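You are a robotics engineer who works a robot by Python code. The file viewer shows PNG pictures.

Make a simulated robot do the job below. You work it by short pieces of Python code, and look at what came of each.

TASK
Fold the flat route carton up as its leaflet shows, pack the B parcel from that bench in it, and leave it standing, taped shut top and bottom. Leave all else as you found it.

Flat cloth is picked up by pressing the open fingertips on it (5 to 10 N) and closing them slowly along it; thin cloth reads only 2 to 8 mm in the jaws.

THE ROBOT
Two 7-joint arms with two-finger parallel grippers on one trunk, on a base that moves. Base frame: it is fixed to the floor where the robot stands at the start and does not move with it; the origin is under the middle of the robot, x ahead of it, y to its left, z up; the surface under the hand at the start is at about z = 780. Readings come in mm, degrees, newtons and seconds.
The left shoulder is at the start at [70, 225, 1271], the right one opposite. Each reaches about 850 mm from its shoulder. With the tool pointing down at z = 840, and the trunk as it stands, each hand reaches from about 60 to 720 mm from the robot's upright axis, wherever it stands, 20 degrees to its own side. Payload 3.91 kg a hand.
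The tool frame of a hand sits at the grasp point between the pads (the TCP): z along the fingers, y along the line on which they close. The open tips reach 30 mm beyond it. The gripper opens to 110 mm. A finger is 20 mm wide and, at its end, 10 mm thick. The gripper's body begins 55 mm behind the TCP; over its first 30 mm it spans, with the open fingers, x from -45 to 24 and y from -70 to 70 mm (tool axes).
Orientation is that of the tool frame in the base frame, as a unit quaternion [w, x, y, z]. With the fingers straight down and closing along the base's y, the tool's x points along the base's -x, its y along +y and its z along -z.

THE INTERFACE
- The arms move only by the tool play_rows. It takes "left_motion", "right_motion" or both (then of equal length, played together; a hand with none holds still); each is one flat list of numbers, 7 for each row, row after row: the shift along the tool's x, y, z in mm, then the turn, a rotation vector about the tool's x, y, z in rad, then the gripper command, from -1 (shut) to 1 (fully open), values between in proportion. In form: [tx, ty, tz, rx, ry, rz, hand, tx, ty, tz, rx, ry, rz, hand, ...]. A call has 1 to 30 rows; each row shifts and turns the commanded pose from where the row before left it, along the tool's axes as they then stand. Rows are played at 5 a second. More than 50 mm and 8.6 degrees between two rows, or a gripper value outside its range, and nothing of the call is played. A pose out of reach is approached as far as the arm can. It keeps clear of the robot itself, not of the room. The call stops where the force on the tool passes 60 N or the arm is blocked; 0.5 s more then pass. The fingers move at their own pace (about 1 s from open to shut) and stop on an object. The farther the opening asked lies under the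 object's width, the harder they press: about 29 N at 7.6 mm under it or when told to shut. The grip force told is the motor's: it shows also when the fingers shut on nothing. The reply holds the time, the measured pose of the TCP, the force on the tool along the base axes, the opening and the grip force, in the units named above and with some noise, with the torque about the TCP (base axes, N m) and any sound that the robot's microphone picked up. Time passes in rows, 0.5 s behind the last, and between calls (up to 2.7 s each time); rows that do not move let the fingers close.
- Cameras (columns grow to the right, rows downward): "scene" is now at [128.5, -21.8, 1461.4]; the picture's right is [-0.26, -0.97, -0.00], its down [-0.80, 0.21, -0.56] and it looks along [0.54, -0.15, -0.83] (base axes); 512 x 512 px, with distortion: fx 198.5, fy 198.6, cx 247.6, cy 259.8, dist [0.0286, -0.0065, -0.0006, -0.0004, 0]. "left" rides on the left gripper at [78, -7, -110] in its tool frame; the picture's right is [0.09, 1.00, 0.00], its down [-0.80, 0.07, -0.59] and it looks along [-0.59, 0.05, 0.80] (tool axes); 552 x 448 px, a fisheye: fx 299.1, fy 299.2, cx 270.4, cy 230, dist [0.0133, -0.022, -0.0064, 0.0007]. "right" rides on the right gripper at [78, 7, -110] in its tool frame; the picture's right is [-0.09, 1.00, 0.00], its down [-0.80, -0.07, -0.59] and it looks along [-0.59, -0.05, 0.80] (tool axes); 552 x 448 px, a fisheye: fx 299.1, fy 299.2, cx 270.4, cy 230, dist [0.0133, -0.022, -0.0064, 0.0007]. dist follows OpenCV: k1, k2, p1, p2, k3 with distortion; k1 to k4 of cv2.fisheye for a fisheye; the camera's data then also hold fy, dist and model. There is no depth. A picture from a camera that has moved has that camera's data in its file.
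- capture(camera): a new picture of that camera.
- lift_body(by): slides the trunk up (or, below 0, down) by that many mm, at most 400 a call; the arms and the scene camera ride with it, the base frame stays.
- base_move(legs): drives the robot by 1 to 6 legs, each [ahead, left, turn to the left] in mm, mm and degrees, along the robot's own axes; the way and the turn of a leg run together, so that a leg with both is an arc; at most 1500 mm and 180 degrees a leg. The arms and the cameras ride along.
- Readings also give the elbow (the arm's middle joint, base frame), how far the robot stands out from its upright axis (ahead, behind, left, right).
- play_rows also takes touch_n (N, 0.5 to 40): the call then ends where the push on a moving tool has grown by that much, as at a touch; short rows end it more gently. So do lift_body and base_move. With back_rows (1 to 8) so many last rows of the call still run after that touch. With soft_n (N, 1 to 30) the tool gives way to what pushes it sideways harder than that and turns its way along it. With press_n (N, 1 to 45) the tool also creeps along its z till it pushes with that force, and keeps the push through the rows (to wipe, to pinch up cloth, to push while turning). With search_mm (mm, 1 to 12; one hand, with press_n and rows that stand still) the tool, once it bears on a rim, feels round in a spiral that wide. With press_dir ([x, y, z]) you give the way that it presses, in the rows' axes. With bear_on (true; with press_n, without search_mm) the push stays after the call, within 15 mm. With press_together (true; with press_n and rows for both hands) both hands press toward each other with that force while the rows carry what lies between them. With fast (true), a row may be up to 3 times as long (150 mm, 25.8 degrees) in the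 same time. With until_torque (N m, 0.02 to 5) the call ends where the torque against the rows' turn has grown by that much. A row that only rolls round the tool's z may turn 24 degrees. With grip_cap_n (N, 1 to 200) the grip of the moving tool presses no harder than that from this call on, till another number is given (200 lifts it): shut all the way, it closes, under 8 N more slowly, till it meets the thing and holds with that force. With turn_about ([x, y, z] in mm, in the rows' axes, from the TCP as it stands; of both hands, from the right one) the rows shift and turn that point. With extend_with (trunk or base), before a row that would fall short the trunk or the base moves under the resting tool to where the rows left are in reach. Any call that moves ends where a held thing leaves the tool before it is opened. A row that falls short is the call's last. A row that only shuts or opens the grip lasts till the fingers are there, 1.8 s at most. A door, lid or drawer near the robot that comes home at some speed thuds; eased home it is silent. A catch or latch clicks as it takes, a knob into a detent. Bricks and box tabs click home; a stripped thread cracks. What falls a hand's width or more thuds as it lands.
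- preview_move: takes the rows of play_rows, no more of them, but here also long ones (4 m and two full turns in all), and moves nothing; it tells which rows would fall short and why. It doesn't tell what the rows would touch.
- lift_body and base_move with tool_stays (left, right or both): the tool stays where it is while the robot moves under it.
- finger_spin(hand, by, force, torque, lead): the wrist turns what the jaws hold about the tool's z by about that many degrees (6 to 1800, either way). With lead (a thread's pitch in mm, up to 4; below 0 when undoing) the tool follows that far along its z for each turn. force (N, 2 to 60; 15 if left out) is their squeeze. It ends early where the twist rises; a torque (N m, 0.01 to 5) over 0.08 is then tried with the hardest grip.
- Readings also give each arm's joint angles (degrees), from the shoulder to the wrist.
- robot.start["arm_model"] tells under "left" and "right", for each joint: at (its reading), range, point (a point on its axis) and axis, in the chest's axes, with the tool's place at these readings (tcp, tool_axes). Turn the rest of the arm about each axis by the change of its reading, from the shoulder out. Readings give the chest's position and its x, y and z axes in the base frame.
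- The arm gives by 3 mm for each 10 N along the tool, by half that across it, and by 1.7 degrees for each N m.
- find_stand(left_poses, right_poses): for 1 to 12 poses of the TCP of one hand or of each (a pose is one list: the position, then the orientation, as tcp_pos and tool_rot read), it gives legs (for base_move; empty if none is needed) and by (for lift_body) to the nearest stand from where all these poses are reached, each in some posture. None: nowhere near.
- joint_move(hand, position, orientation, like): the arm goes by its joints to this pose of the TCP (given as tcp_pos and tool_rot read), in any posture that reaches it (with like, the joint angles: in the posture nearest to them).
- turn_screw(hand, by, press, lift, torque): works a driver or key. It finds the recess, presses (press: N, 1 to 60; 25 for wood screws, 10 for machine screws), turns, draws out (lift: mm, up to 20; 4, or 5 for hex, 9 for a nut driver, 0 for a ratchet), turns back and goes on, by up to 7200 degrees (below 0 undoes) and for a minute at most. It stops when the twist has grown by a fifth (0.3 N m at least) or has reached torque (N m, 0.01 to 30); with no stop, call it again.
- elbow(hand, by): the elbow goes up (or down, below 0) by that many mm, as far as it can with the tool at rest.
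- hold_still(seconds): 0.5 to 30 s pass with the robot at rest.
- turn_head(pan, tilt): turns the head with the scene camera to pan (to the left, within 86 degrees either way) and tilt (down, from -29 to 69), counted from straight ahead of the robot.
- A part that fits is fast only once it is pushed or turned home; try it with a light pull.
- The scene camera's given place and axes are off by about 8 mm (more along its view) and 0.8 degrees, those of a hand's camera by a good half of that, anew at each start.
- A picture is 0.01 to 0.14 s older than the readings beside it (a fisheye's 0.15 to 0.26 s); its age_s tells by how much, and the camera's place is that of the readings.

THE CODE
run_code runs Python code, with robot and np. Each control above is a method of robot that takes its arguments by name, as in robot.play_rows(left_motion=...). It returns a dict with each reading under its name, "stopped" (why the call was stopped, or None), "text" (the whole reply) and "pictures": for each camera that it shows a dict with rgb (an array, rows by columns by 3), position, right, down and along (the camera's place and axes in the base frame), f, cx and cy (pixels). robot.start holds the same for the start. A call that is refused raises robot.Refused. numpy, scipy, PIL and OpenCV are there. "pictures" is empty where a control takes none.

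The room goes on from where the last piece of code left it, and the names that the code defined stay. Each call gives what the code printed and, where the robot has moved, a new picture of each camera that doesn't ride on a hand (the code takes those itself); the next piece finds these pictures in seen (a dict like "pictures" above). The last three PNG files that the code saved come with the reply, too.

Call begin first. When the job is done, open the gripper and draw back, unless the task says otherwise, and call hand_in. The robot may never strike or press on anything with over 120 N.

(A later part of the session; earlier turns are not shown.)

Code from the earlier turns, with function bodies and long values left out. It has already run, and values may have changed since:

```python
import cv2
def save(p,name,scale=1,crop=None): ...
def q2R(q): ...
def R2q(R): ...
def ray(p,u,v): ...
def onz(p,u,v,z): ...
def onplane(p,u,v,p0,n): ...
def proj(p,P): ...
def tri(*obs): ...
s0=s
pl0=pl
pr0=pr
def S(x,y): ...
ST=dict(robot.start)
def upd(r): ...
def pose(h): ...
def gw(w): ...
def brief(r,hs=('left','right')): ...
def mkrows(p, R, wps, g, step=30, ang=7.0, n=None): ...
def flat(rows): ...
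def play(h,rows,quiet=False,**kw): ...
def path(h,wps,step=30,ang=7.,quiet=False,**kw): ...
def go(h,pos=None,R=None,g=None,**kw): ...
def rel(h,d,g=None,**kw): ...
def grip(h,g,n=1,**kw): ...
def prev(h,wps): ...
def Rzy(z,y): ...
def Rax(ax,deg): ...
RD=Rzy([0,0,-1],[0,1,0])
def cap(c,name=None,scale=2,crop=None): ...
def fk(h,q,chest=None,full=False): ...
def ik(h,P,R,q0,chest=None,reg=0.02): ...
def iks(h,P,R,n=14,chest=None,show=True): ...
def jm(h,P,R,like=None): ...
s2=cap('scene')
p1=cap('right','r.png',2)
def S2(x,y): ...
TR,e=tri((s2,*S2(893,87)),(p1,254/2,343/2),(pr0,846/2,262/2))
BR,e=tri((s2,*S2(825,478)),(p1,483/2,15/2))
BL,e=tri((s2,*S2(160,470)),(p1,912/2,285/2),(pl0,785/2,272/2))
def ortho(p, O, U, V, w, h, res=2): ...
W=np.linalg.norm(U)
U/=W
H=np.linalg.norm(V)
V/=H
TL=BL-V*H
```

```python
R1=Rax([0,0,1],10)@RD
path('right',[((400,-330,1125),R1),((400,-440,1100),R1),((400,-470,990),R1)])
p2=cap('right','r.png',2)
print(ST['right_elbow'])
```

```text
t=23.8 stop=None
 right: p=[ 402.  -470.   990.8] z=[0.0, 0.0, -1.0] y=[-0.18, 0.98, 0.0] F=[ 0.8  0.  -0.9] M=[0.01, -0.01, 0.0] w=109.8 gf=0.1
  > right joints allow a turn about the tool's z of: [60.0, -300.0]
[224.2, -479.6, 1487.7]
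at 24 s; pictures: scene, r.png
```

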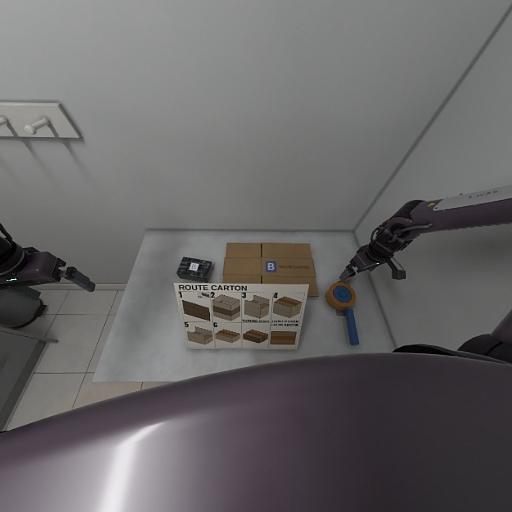

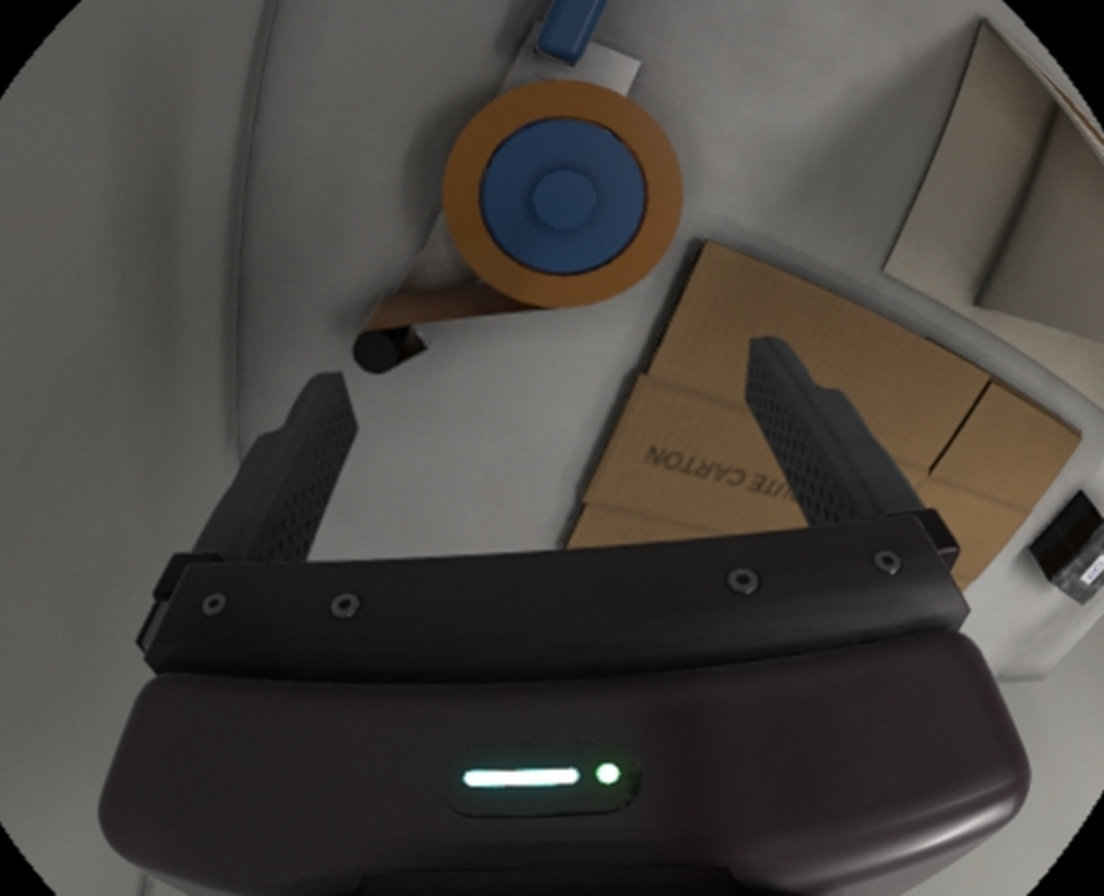

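```python
s3=seen['scene']
for uv in [(272,0),(243,200),(238,440)]: print('wall',onz(p2,uv[0]/2,uv[1]/2,780))
for uv in [(146,230),(354,231),(93,381),(396,350),(250,381)]: print('table',onz(s3,*uv,780))
print('hub',tri((p2,564/2,197/2),(pr0,250/2,220/2),(p1,124/2,192/2)))
print('roller',tri((p2,375/2,351/2),(pr0,178/2,372/2),(p1,58/2,277/2)))
print('cartonNR',tri((p2,705/2,240/2),(pr0,417/2,212/2),(p1,236/2,219/2)))
print('cartonNL',tri((p2,1080/2,435/2),(pr0,993/2,318/2)))
go('right',(470,-490,925),R1)
p3=cap('right','r.png',2)
go('right',(330,-440,950),R1)
p4=cap('right','r2.png',2)
```

```text
wall [ 276.7 -621.3  780. ]
wall [ 392.6 -639.8  780. ]
wall [ 561.8 -669.5  780. ]
table [929.8 410.6 780. ]
table [ 725.7 -709.3  780. ]
table [237.1 530.3 780. ]
table [ 140.9 -598.8  780. ]
table [135.2 -23.5 780. ]
hub (array([ 374.4, -461.7,  838.9]), [0.7, 2.3, 2.3])
roller (array([ 460. , -548.1,  831.3]), [0.8, 1.8, 1.2])
cartonNR (array([ 397.8, -381. ,  790.8]), [0.5, 1.3, 1.1])
cartonNL (array([483.1,  26.9, 782.2]), [1.8, 1.8])
t=25.3 stop=None
 right: p=[ 409.  -470.9  985.8] z=[0.0, 0.0, -1.0] y=[-0.18, 0.98, -0.0] F=[ 0.   0.7 -0.1] M=[-0.01, -0.01, 0.03] w=109.8 gf=0.2
  > right hand out of reach, approached as far as the arm can: row 1 (row 1: joint 1 at its end (1 is at the shoulder); short by 16.0 mm and 0.0 degrees)
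  > right joints allow a turn about the tool's z of: [50.0, -290.0]
t=26.9 stop=None
 right: p=[ 366.9 -456.2  969.1] z=[0.0, 0.0, -1.0] y=[-0.17, 0.98, 0.0] F=[0.6 0.8 0.6] M=[0.0, -0.02, 0.0] w=109.8 gf=0.0
  > right hand out of reach, approached as far as the arm can: row 3 (row 3: joint 1 at its end (1 is at the shoulder); short by 24.0 mm and 0.0 degrees)
  > right joints allow a turn about the tool's z of: [50.0, -290.0]
at 27 s; pictures: scene, r.png, r2.png
```

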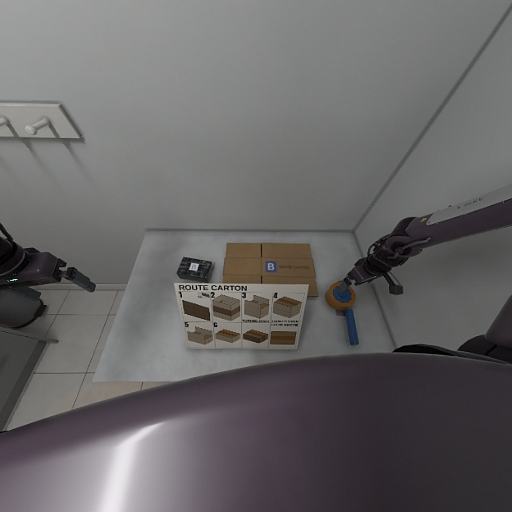

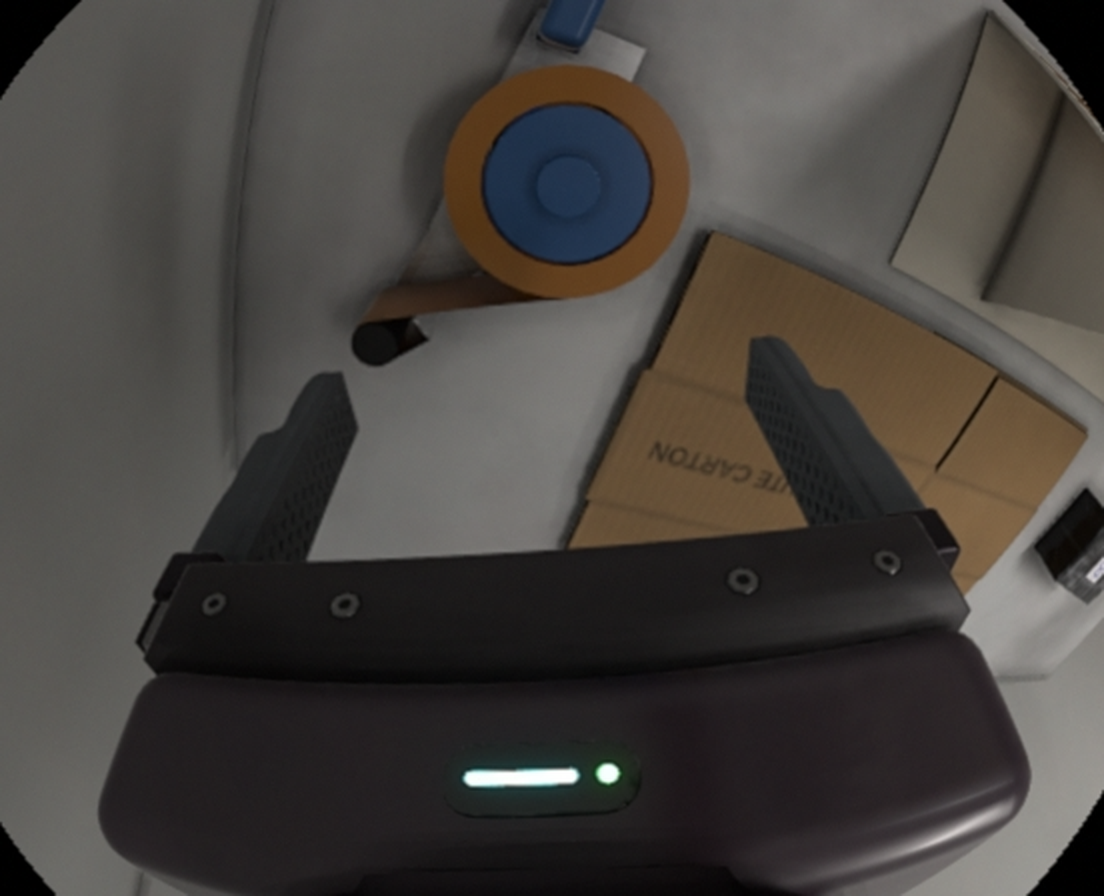

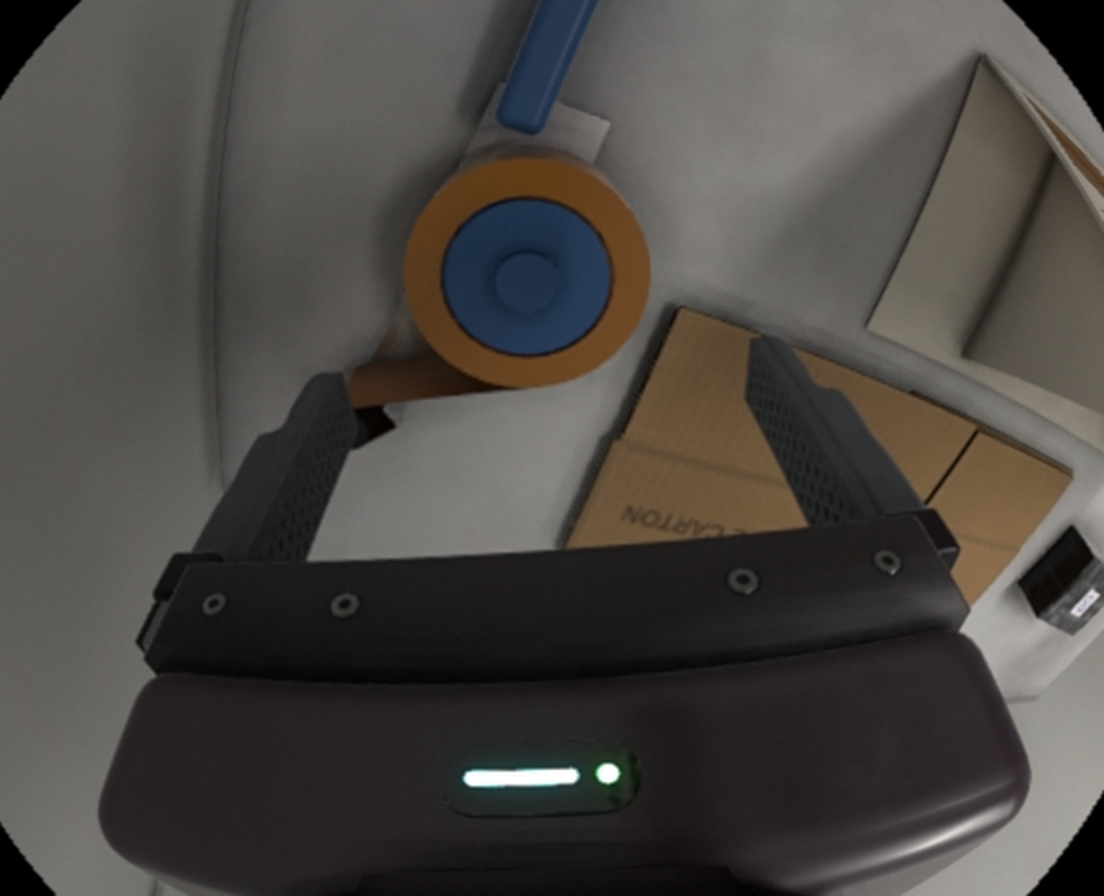

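```python
go('right',(420,-440,1120),R1)
r=upd(robot.lift_body(by=-150)); brief(r); print(ST['chest position'],ST['right_elbow'],ST['right_joint angles'])
for P in [(400,-450,900),(450,-100,1000),(600,-200,820)]:
    print(P); o=iks('right',P,Rax([0,0,1],45)@RD,n=20)
```

```text
t=28.6 stop=None
 right: p=[ 420.4 -441.  1120.4] z=[0.0, 0.0, -1.0] y=[-0.17, 0.98, 0.0] F=[ 0.5  1.3 -0.5] M=[-0.01, -0.01, -0.01] w=109.8 gf=0.0
  > right joints allow a turn about the tool's z of: [60.0, -300.0]
t=31.0 stop=None
 left: p=[ 399.9  380.1 1032.1] z=[0.0, 0.0, -1.0] y=[0.0, 1.0, 0.0] F=[0.1 0.4 0.9] M=[0.01, 0.0, 0.02] w=109.9 gf=0.1
 right: p=[ 418.1 -441.5  970.3] z=[0.0, 0.0, -1.0] y=[-0.17, 0.98, 0.0] F=[ 0.8 -0.4 -0.3] M=[-0.01, 0.0, 0.03] w=109.8 gf=0.0
[4.8, -0.5, 1291.3] [208.0, -445.3, 1441.8] [-37.0, 132.5, -4.3, 105.2, -35.2, 20.5, 119.4]
(400, -450, 900)
19 [  92.2   78.4 -117.1   96.2  -65.1   -2.2   62.2] elbow [ 149.4 -514.3 1285.7]
13 [ 62.5  79.4 -82.5  95.1 -70.8  -6.5  59.2] elbow [ 138.9 -515.2 1259.8]
9 [ 42.   78.  -58.3  94.2 -75.  -10.   57.2] elbow [ 132.3 -513.8 1240.1]
7 [   3.9    5.    31.8  102.4    7.1 -108.5  -83.8] elbow [ 108.5 -260.9  995.6]
6 [   7.5    0.2   39.8  102.2  -14.4 -108.7  -70.9] elbow [ 126.  -238.4  996.4]
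6 [   2.9    7.1   28.8  102.1   15.3 -108.8  -88.7] elbow [ 103.9 -270.9  996.5]
6 [   2.3    8.8   26.5  101.8   21.6 -109.1  -92.5] elbow [ 101.2 -279.2  997.7]
3 [ 74.5 -13.9  96.   92.8  81.  -15.5 146.5] elbow [ 356.2 -171.5 1210.5]
(450, -100, 1000)
11 [ 102.8   28.7 -111.   104.1  -72.9    7.3  119.5] elbow [ 338.5 -351.7 1344.8]
8 [  99.5   29.6 -106.9  103.5  -76.2    5.2  118.3] elbow [ 339.  -355.6 1330.6]
2 [ 93.4  30.8 -99.2 102.4 -82.    1.2 116.5] elbow [ 339.1 -360.5 1304.1]
1 [ 92.3  30.9 -97.8 102.2 -83.    0.5 116.2] elbow [ 339.  -361.  1299.5]
1 [ 92.3  30.9 -97.8 102.2 -83.    0.5 116.2] elbow [ 339.  -361.  1299.5]
1 [ 92.3  30.9 -97.8 102.2 -83.    0.5 116.2] elbow [ 339.  -361.  1299.5]
1 [ 92.3  30.9 -97.8 102.2 -83.    0.5 116.2] elbow [ 339.  -361.  1299.5]
1 [ 92.3  30.9 -97.8 102.2 -83.    0.5 116.2] elbow [ 339.  -361.  1299.5]
(600, -200, 820)
26 [ 34.6   3.   -1.   51.5 -38.4 -85.   -7.5] elbow [ 257.8 -239.4 1056.2]
26 [ 34.5   2.9  -1.1  51.5 -38.2 -85.   -7.7] elbow [ 257.7 -239.3 1056.2]
24 [ 32.2   1.1  -0.6  54.9 -24.6 -86.8 -20.5] elbow [ 248.3 -229.9 1048.6]
23 [ 31.6   0.4  -0.8  55.9 -18.4 -87.3 -26.1] elbow [ 245.4 -226.2 1046.4]
20 [ 44.    9.1 -13.8  39.4 -63.6 -72.   21.2] elbow [ 291.7 -267.1 1091.5]
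18 [  72.5   15.1 -102.5   37.6  -66.2    2.7   69.9] elbow [ 351.3 -283.4 1198.9]
15 [ 70.2  15.2 -95.   35.7 -68.5  -3.   65.7] elbow [ 348.1 -283.6 1190.1]
12 [ 64.2  15.1 -74.1  32.  -72.4 -19.8  55.3] elbow [ 339.1 -283.7 1168.3]
at 31 s; pictures: scene
```

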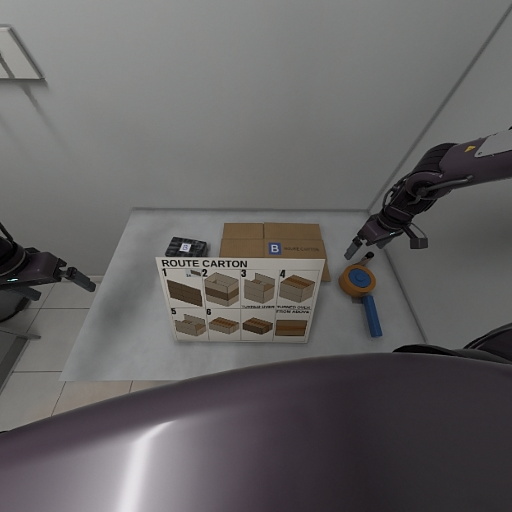

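```python
go('right',(500,-520,915),R1)
p5=cap('right','r.png',2)
go('right',(470,-500,930),Rax([0,0,1],150)@RD,ang=8)
p6=cap('right','r2.png',2)
```

```text
t=32.6 stop=None
 right: p=[ 502.8 -519.9  914.2] z=[0.0, 0.0, -1.0] y=[-0.17, 0.98, 0.0] F=[-0.1  1.   1.1] M=[0.0, 0.02, 0.0] w=109.8 gf=0.1
  > right joints allow a turn about the tool's z of: [60.0, -300.0]
t=36.9 stop=None
 right: p=[ 469.1 -500.2  929.7] z=[-0.0, 0.0, -1.0] y=[-0.5, -0.87, 0.0] F=[-1.   0.1 -0.3] M=[0.0, 0.0, -0.01] w=109.8 gf=0.0
  > right joints allow a turn about the tool's z of: [210.0, -160.0]
at 37 s; pictures: scene, r.png, r2.png
```

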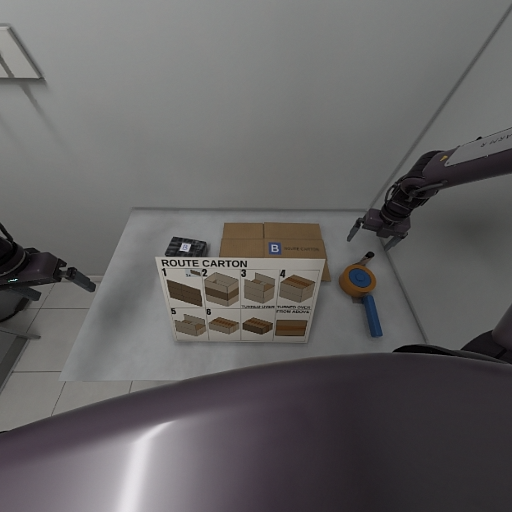

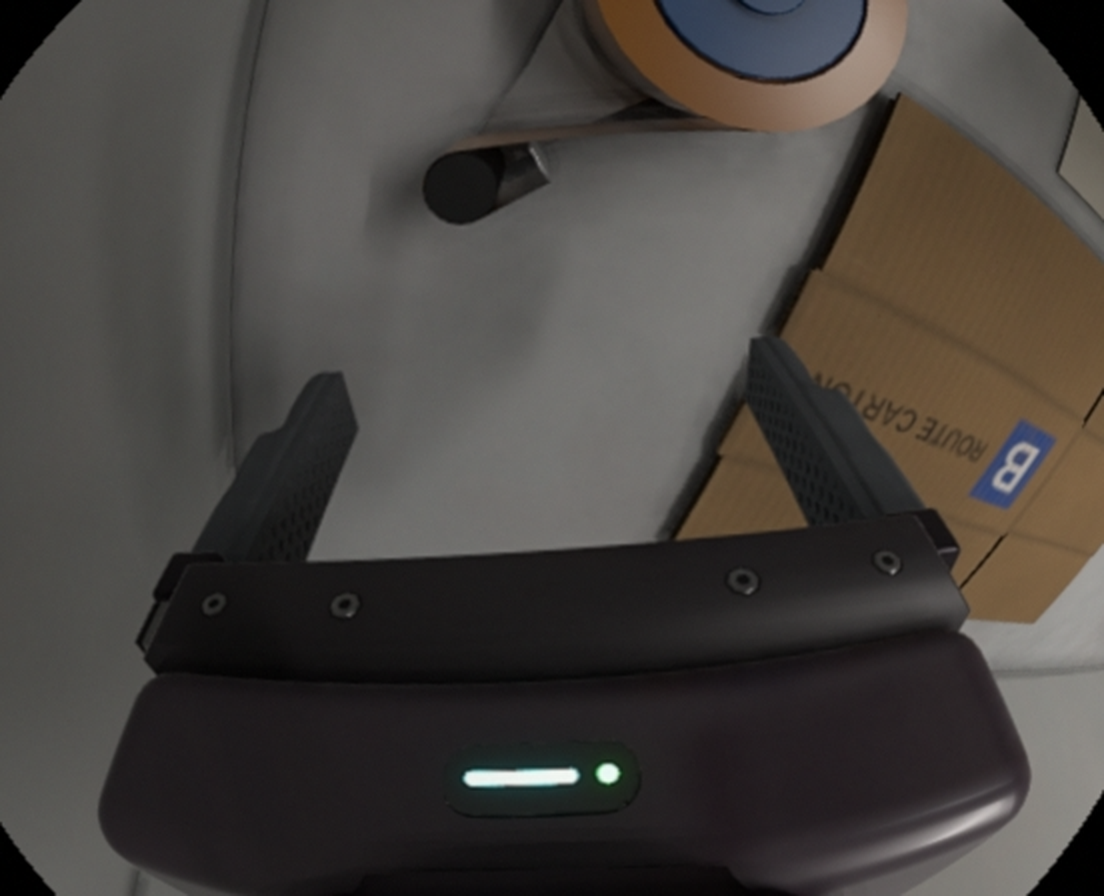

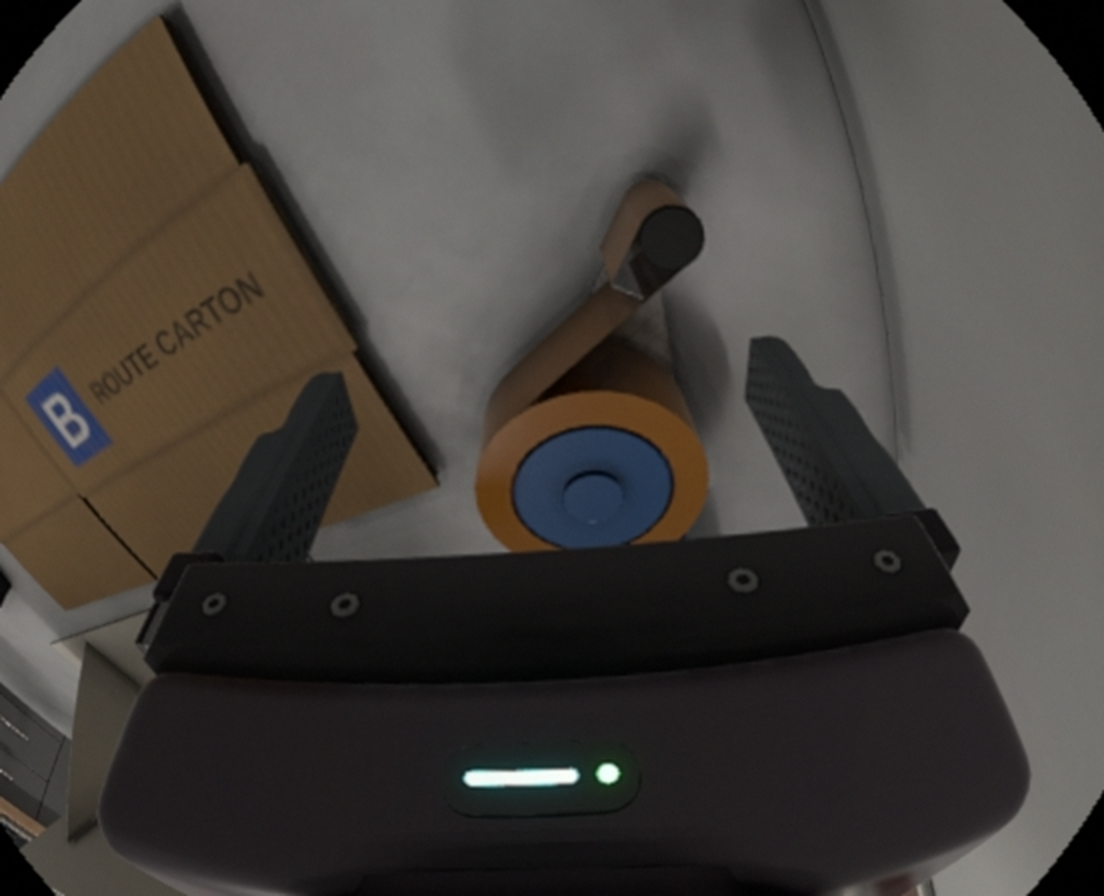

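```python
save(p6,'a.png',8,(280,70,380,190))
save(p5,'b.png',8,(195,40,315,130))
go('right',(420,-530,900),Rax([0,0,1],170)@RD,ang=8)
p7=cap('right','r.png',2)
```

```text
t=38.5 stop=None
 right: p=[ 420.1 -530.1  899.5] z=[0.0, 0.0, -1.0] y=[-0.17, -0.99, -0.0] F=[ 0.3 -0.1  0. ] M=[0.0, 0.01, -0.01] w=109.8 gf=0.0
  > right joints allow a turn about the tool's z of: [240.0, -140.0]
at 39 s; pictures: scene, a.png, b.png, r.png
```

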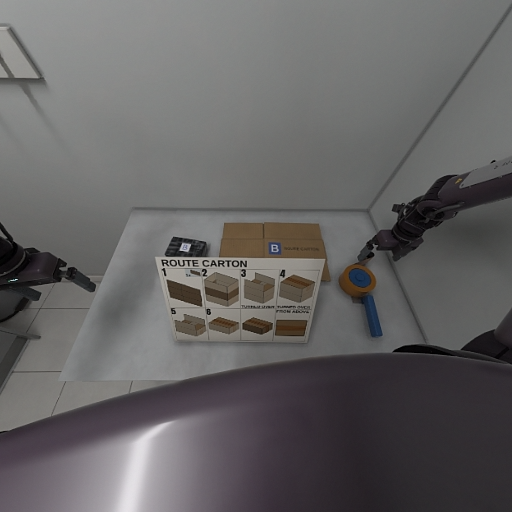

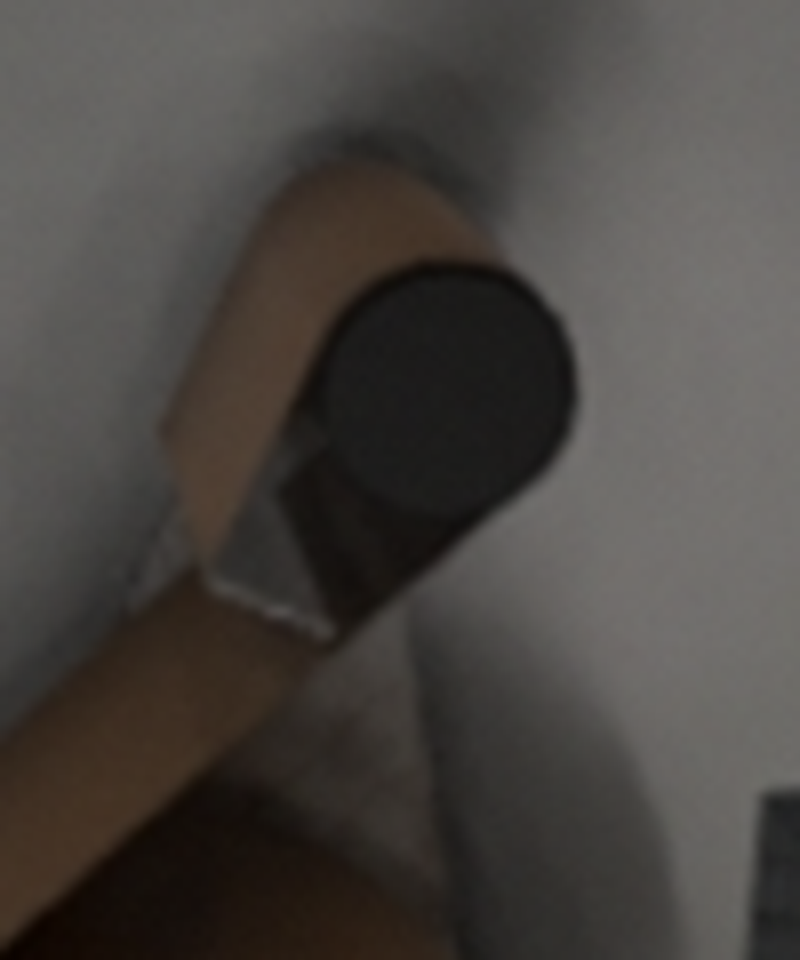

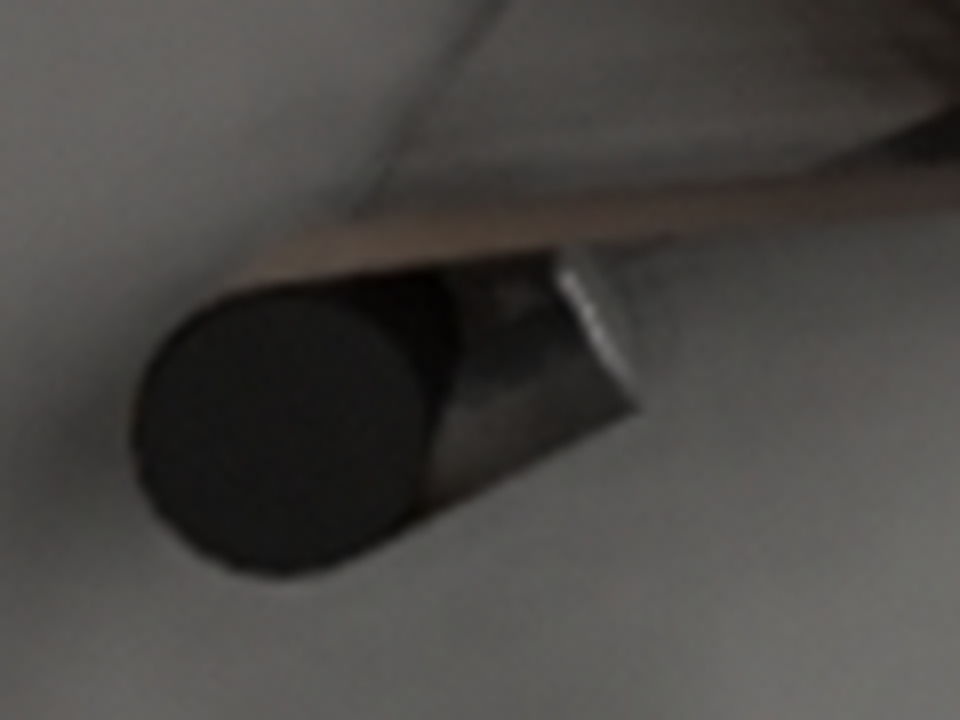

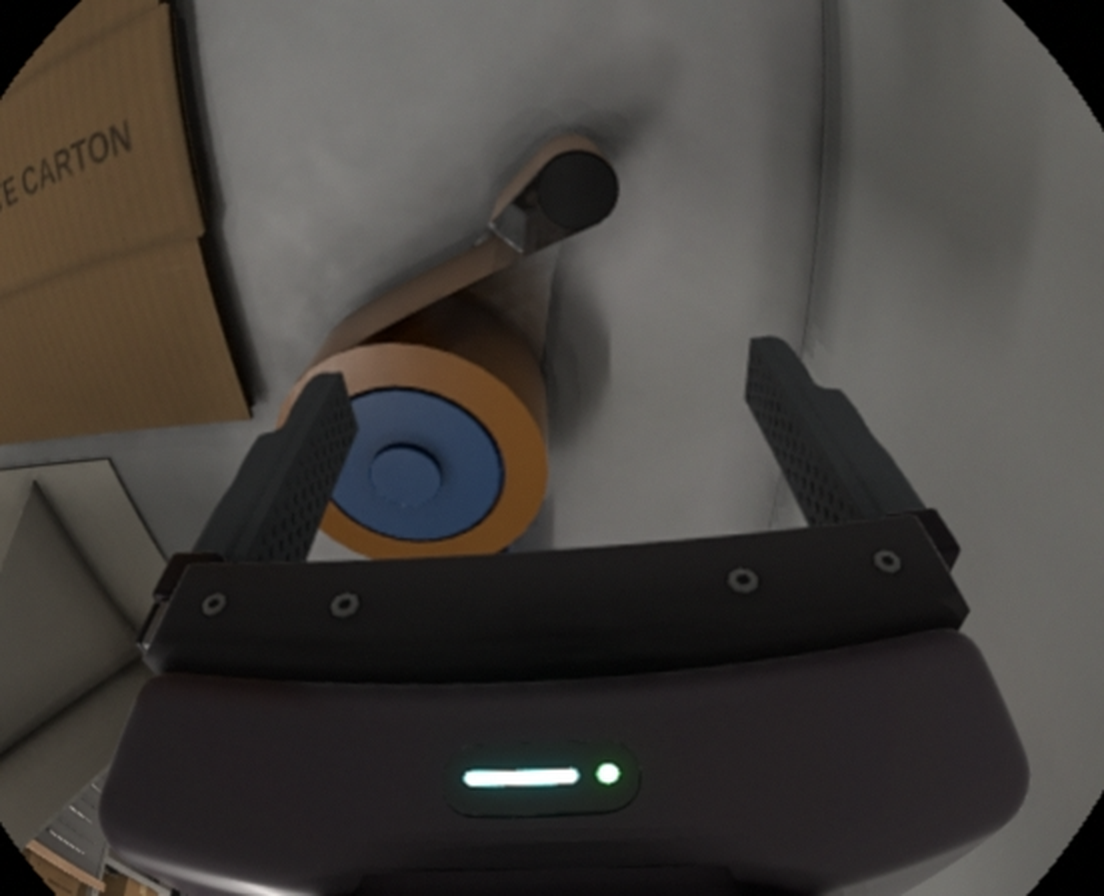

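```python
print('roller',tri((p7,578/2,188/2),(p6,671/2,237/2),(p5,461/2,187/2),(p2,375/2,351/2)))
print('hub',tri((p7,405/2,476/2),(p6,594/2,499/2),(p2,564/2,197/2),(p4,526/2,283/2)))
print('blade edge',tri((p7,490/2,224/2),(p6,280+210/8,70+580/8),(p5,195+640/8,40+408/8)))
print('blade root',tri((p7,521/2,251/2),(p6,280+335/8,70+635/8),(p5,195+565/8,40+270/8)))
go('right',(290,-470,930),Rax([0,0,1],175)@RD,ang=8)
p8=cap('right','r.png',2)
def top(p,z,x0,x1,y0,y1,res=2,grid=50):
    im=ortho(p,(x1,y1,z),(0,-1,0),(-1,0,0),y1-y0,x1-x0,res).copy()
    if grid:
        for x in np.arange(np.ceil(x0/grid)*grid,x1,grid):
            i=int((x1-x)*res); im[i:i+1,::3]=(255,255,0); cv2.putText(im,str(int(x)),(2,i-2),0,.45,(255,255,0),1)
        for y in np.arange(np.ceil(y0/grid)*grid,y1,grid):
            j=int((y1-y)*res); im[::3,j:j+1]=(255,255,0); cv2.putText(im,str(int(y)),(j+2,12),0,.45,(255,255,0),1)
    return im
save(top(p7,833,300,500,-600,-400,5,20),'a.png')
```

```text
roller (array([ 461.3, -550.1,  829.7]), [2.6, 1.1, 1.4, 1.3])
hub (array([ 376.3, -463.1,  832.9]), [2.0, 1.2, 1.5, 1.2])
blade edge (array([ 457.2, -522.5,  830.4]), [2.2, 1.1, 1.9])
blade root (array([ 446.4, -529.3,  830.8]), [2.1, 1.2, 1.9])
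t=40.1 stop=None
 right: p=[ 290.3 -467.8  929.3] z=[0.01, -0.0, -1.0] y=[-0.1, -1.0, 0.0] F=[ 0.1 -0.4  0.7] M=[-0.01, 0.03, -0.01] w=109.8 gf=0.1
  > right joints allow a turn about the tool's z of: [240.0, -130.0]
at 40 s; pictures: scene, r.png, a.png
```

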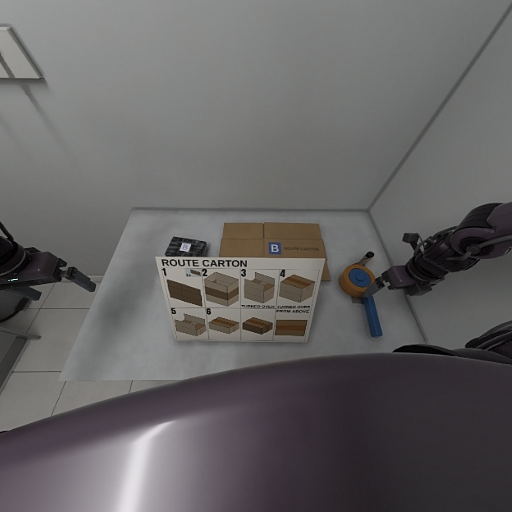

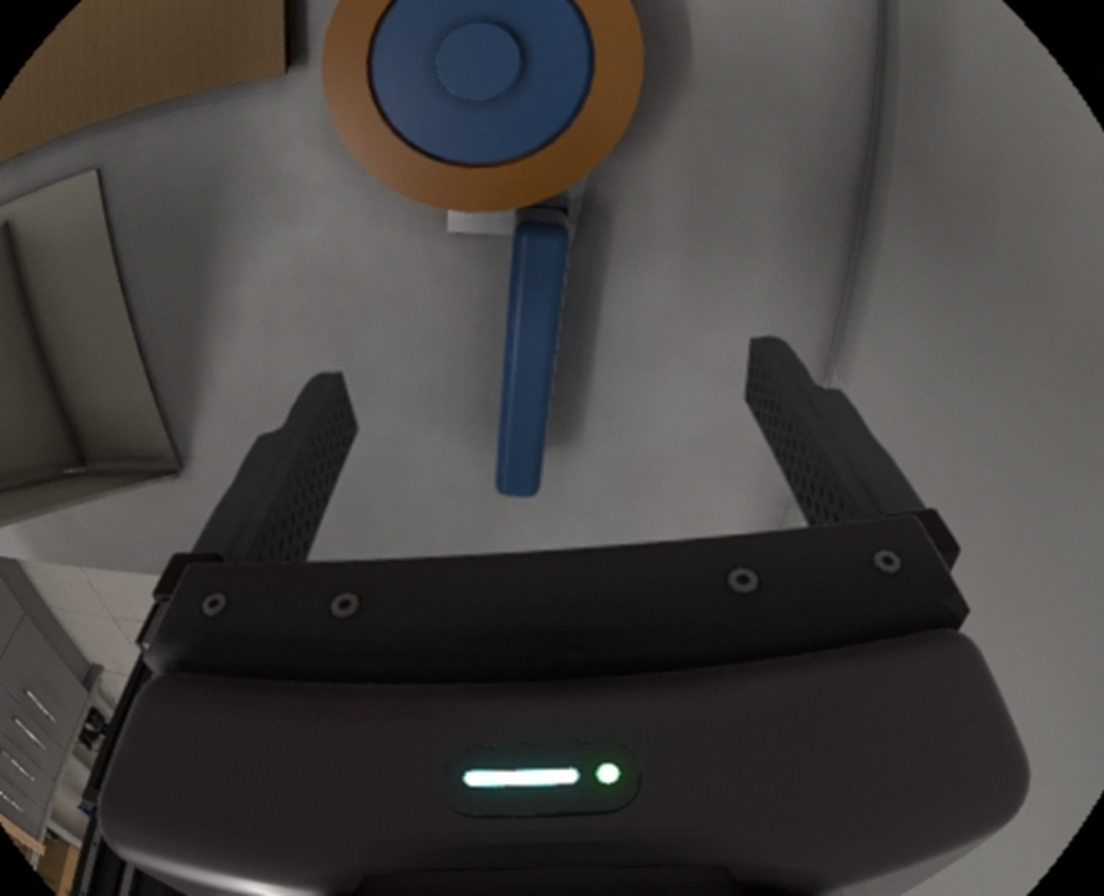

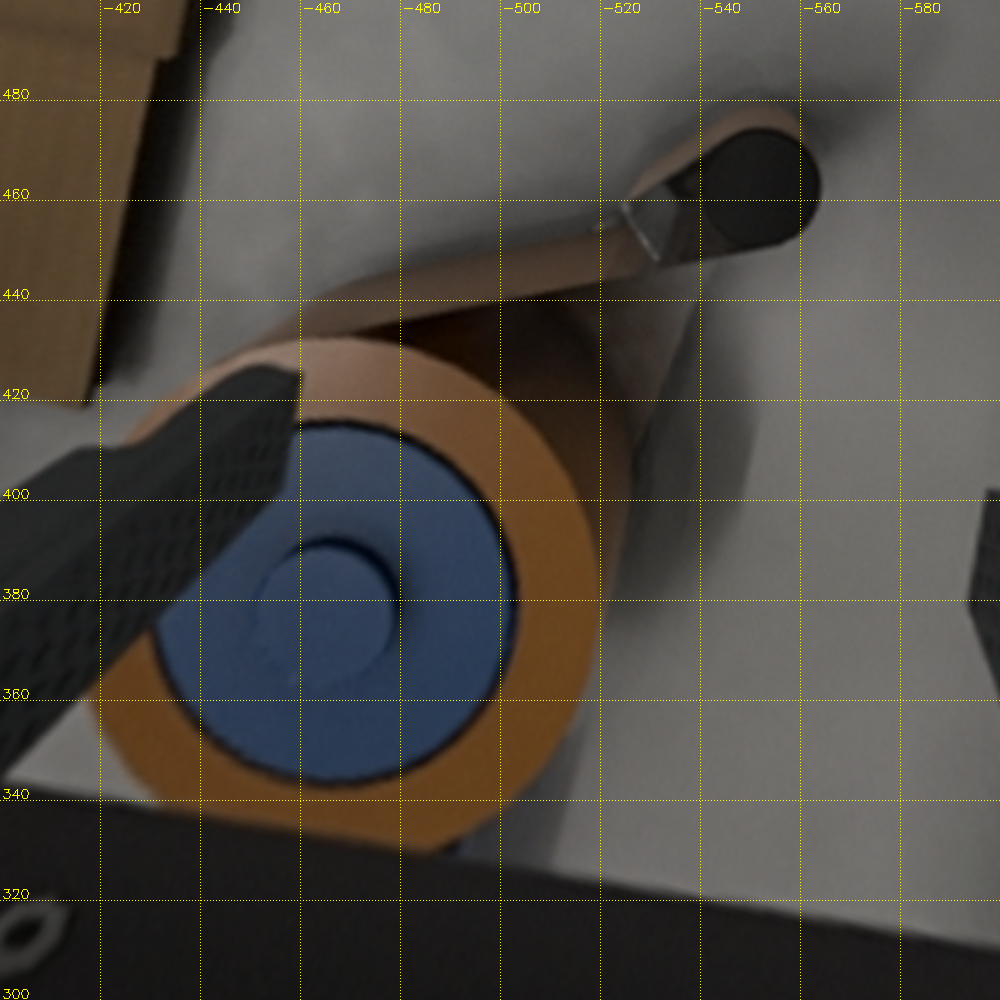

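```python
YAW=-10.5
Bm=Rax([0,0,1],YAW)
def W(a,b,z): return Bm@np.array([a,b,z],float)
def Bn(P): return Bm.T@np.array(P,float)
def topb(p,z,a0,a1,b0,b1,res=2,grid=50):
    im=ortho(p,W(a1,b1,z),W(0,-1,0),W(-1,0,0),b1-b0,a1-a0,res).copy()
    if grid:
        for x in np.arange(np.ceil(a0/grid)*grid,a1,grid):
            i=int((a1-x)*res); im[i:i+1,::3]=(255,255,0); cv2.putText(im,str(int(x)),(2,i-2),0,.45,(255,255,0),1)
        for y in np.arange(np.ceil(b0/grid)*grid,b1,grid):
            j=int((b1-y)*res); im[::3,j:j+1]=(255,255,0); cv2.putText(im,str(int(y)),(j+2,12),0,.45,(255,255,0),1)
    return im
save(topb(p8,815,230,520,-500,-300,4,20),'a.png')
R2=Rax([0,0,1],170)@RD
path('right',[((400,-440,1100),R2),((560,-200,1110),R2)])
p9=cap('right','r.png',2)
print(ST['right_joint angles'],ST['right_elbow'])
```

```text
t=44.6 stop=None
 right: p=[ 550.7 -212.  1108.5] z=[0.0, 0.0, -1.0] y=[-0.16, -0.99, -0.0] F=[-0.2  0.   0.5] M=[0.0, 0.05, 0.0] w=109.8 gf=0.0
  > right hand out of reach, approached as far as the arm can: row 17 (row 17: joint 1, 2, 5 at its end (1 is at the shoulder); short by 15.0 mm and 0.0 degrees)
  > right joints allow a turn about the tool's z of: [200.0, -130.0]
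[-64.7, 146.2, 66.1, 83.2, -83.3, 21.8, -34.2] [310.0, -375.3, 1392.4]
at 45 s; pictures: scene, a.png, r.png
```

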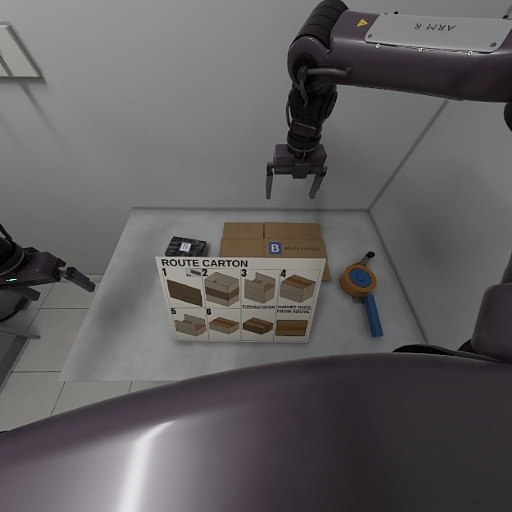

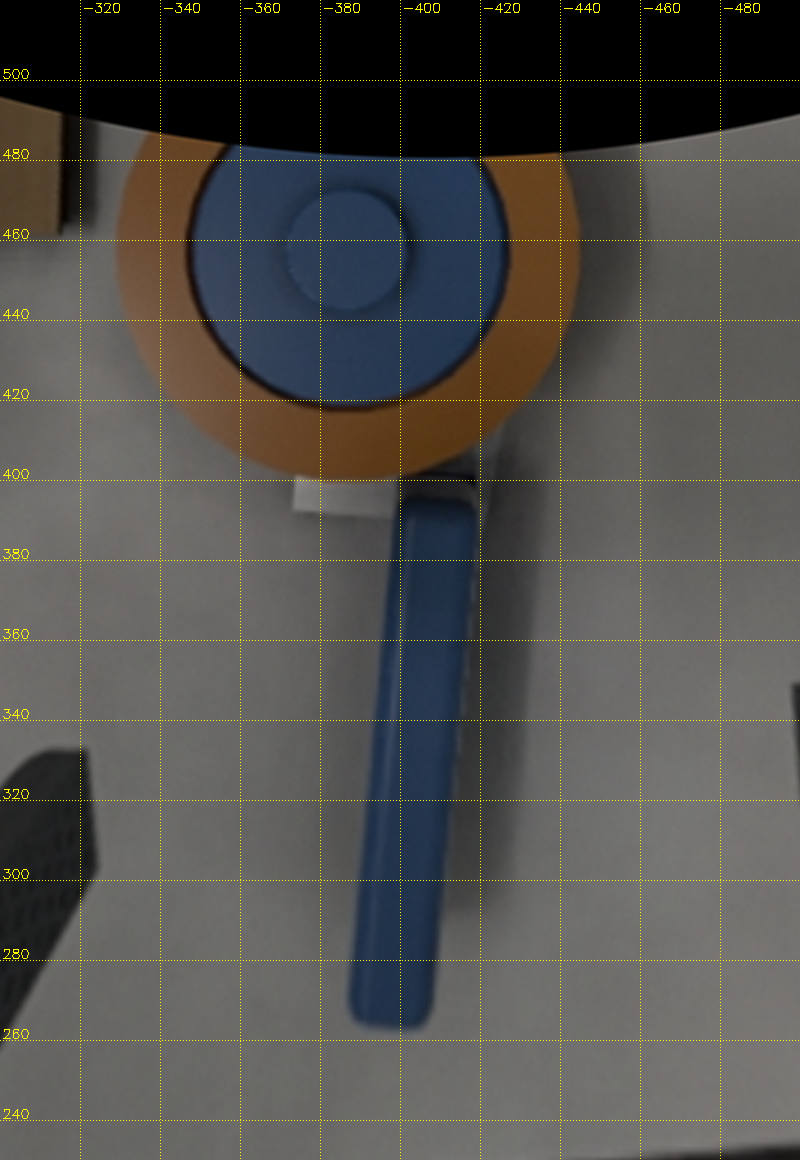

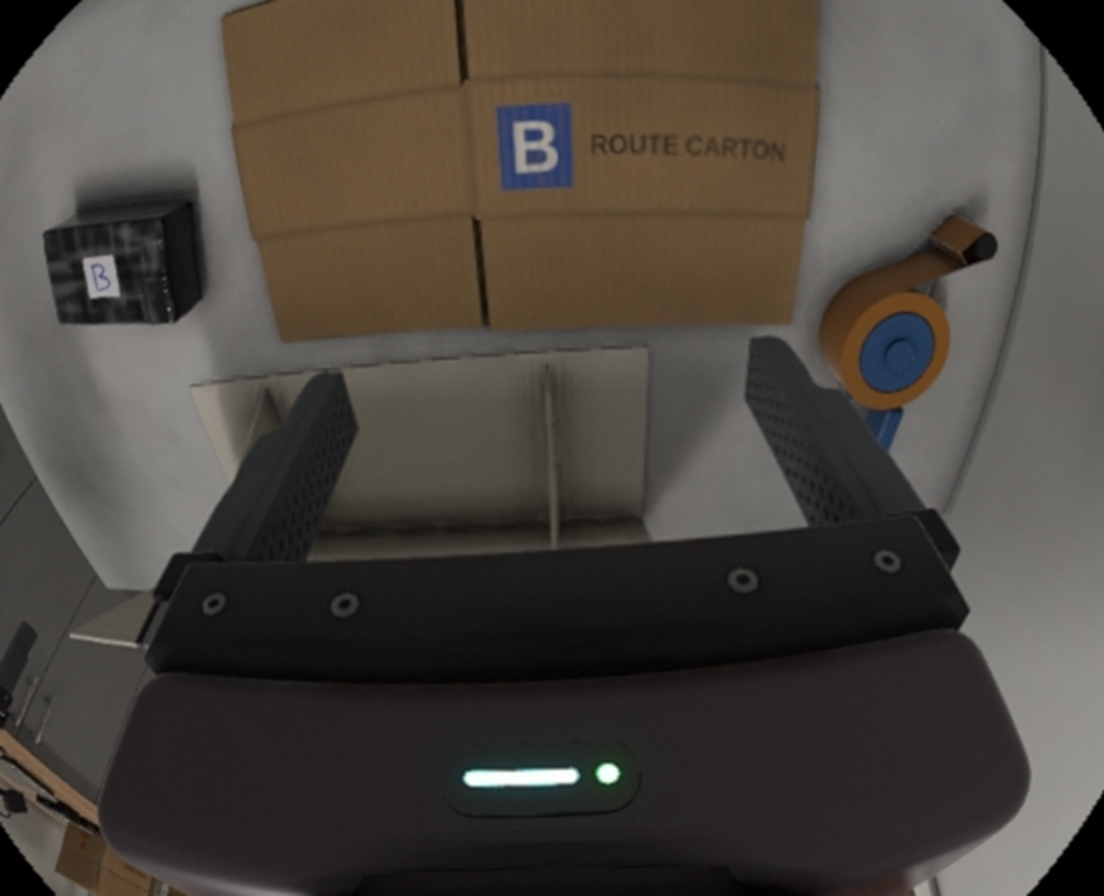

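```python
save(topb(p9,786,400,800,-350,380,2,50),'a.png')
s4=seen['scene']
save(topb(s3,780,100,900,-600,600,1.2,100),'b.png')
for nm,obs in dict(NR=[(p9,793/2,323/2),(p2,705/2,240/2),(p7,250/2,419/2),(p6,437/2,486/2),(p5,898/2,94/2)],
  NL=[(p9,282/2,341/2),(p2,1080/2,435/2),(pr0,993/2,318/2)],
  slot=[(p9,478/2,217/2),(p2,931/2,473/2),(p6,82/2,497/2)],
  Rcrease1=[(p9,808/2,219/2),(p7,203/2,235/2),(p6,355/2,349/2),(p5,813/2,270/2)],
  Rcrease2=[(p9,820/2,87/2),(p6,246/2,164/2),(p5,718/2,455/2)],
  leafbase=[(p9,648/2,347/2),(p2,884/2,273/2),(p8,97/2,170/2),(p7,109/2,459/2)],
  parcelB=[(p9,101/2,276/2),(pr0,1063/2,478/2),(s0,*S(241,267))]).items():
    X,e=tri(*obs); print(nm,Bn(X),e)
```

```text
NR [ 462.3 -303.6  790.4] [3.4, 1.9, 0.8, 0.9, 0.9]
NL [472.  123.2 775.4] [0.7, 2.1, 2.4]
slot [557.5 -58.8 791.2] [3.5, 3.1, 0.6]
Rcrease1 [ 551.3 -308.2  788.7] [1.9, 1.1, 1.6, 0.7]
Rcrease2 [ 654.3 -310.7  789.8] [3.2, 2.1, 1.2]
leafbase [ 439.3 -184.1  778.4] [2.1, 3.3, 0.5, 1.6]
parcelB [580.9 258.5 825.1] [6.0, 3.6, 9.4]
at 45 s; pictures: a.png, b.png
```

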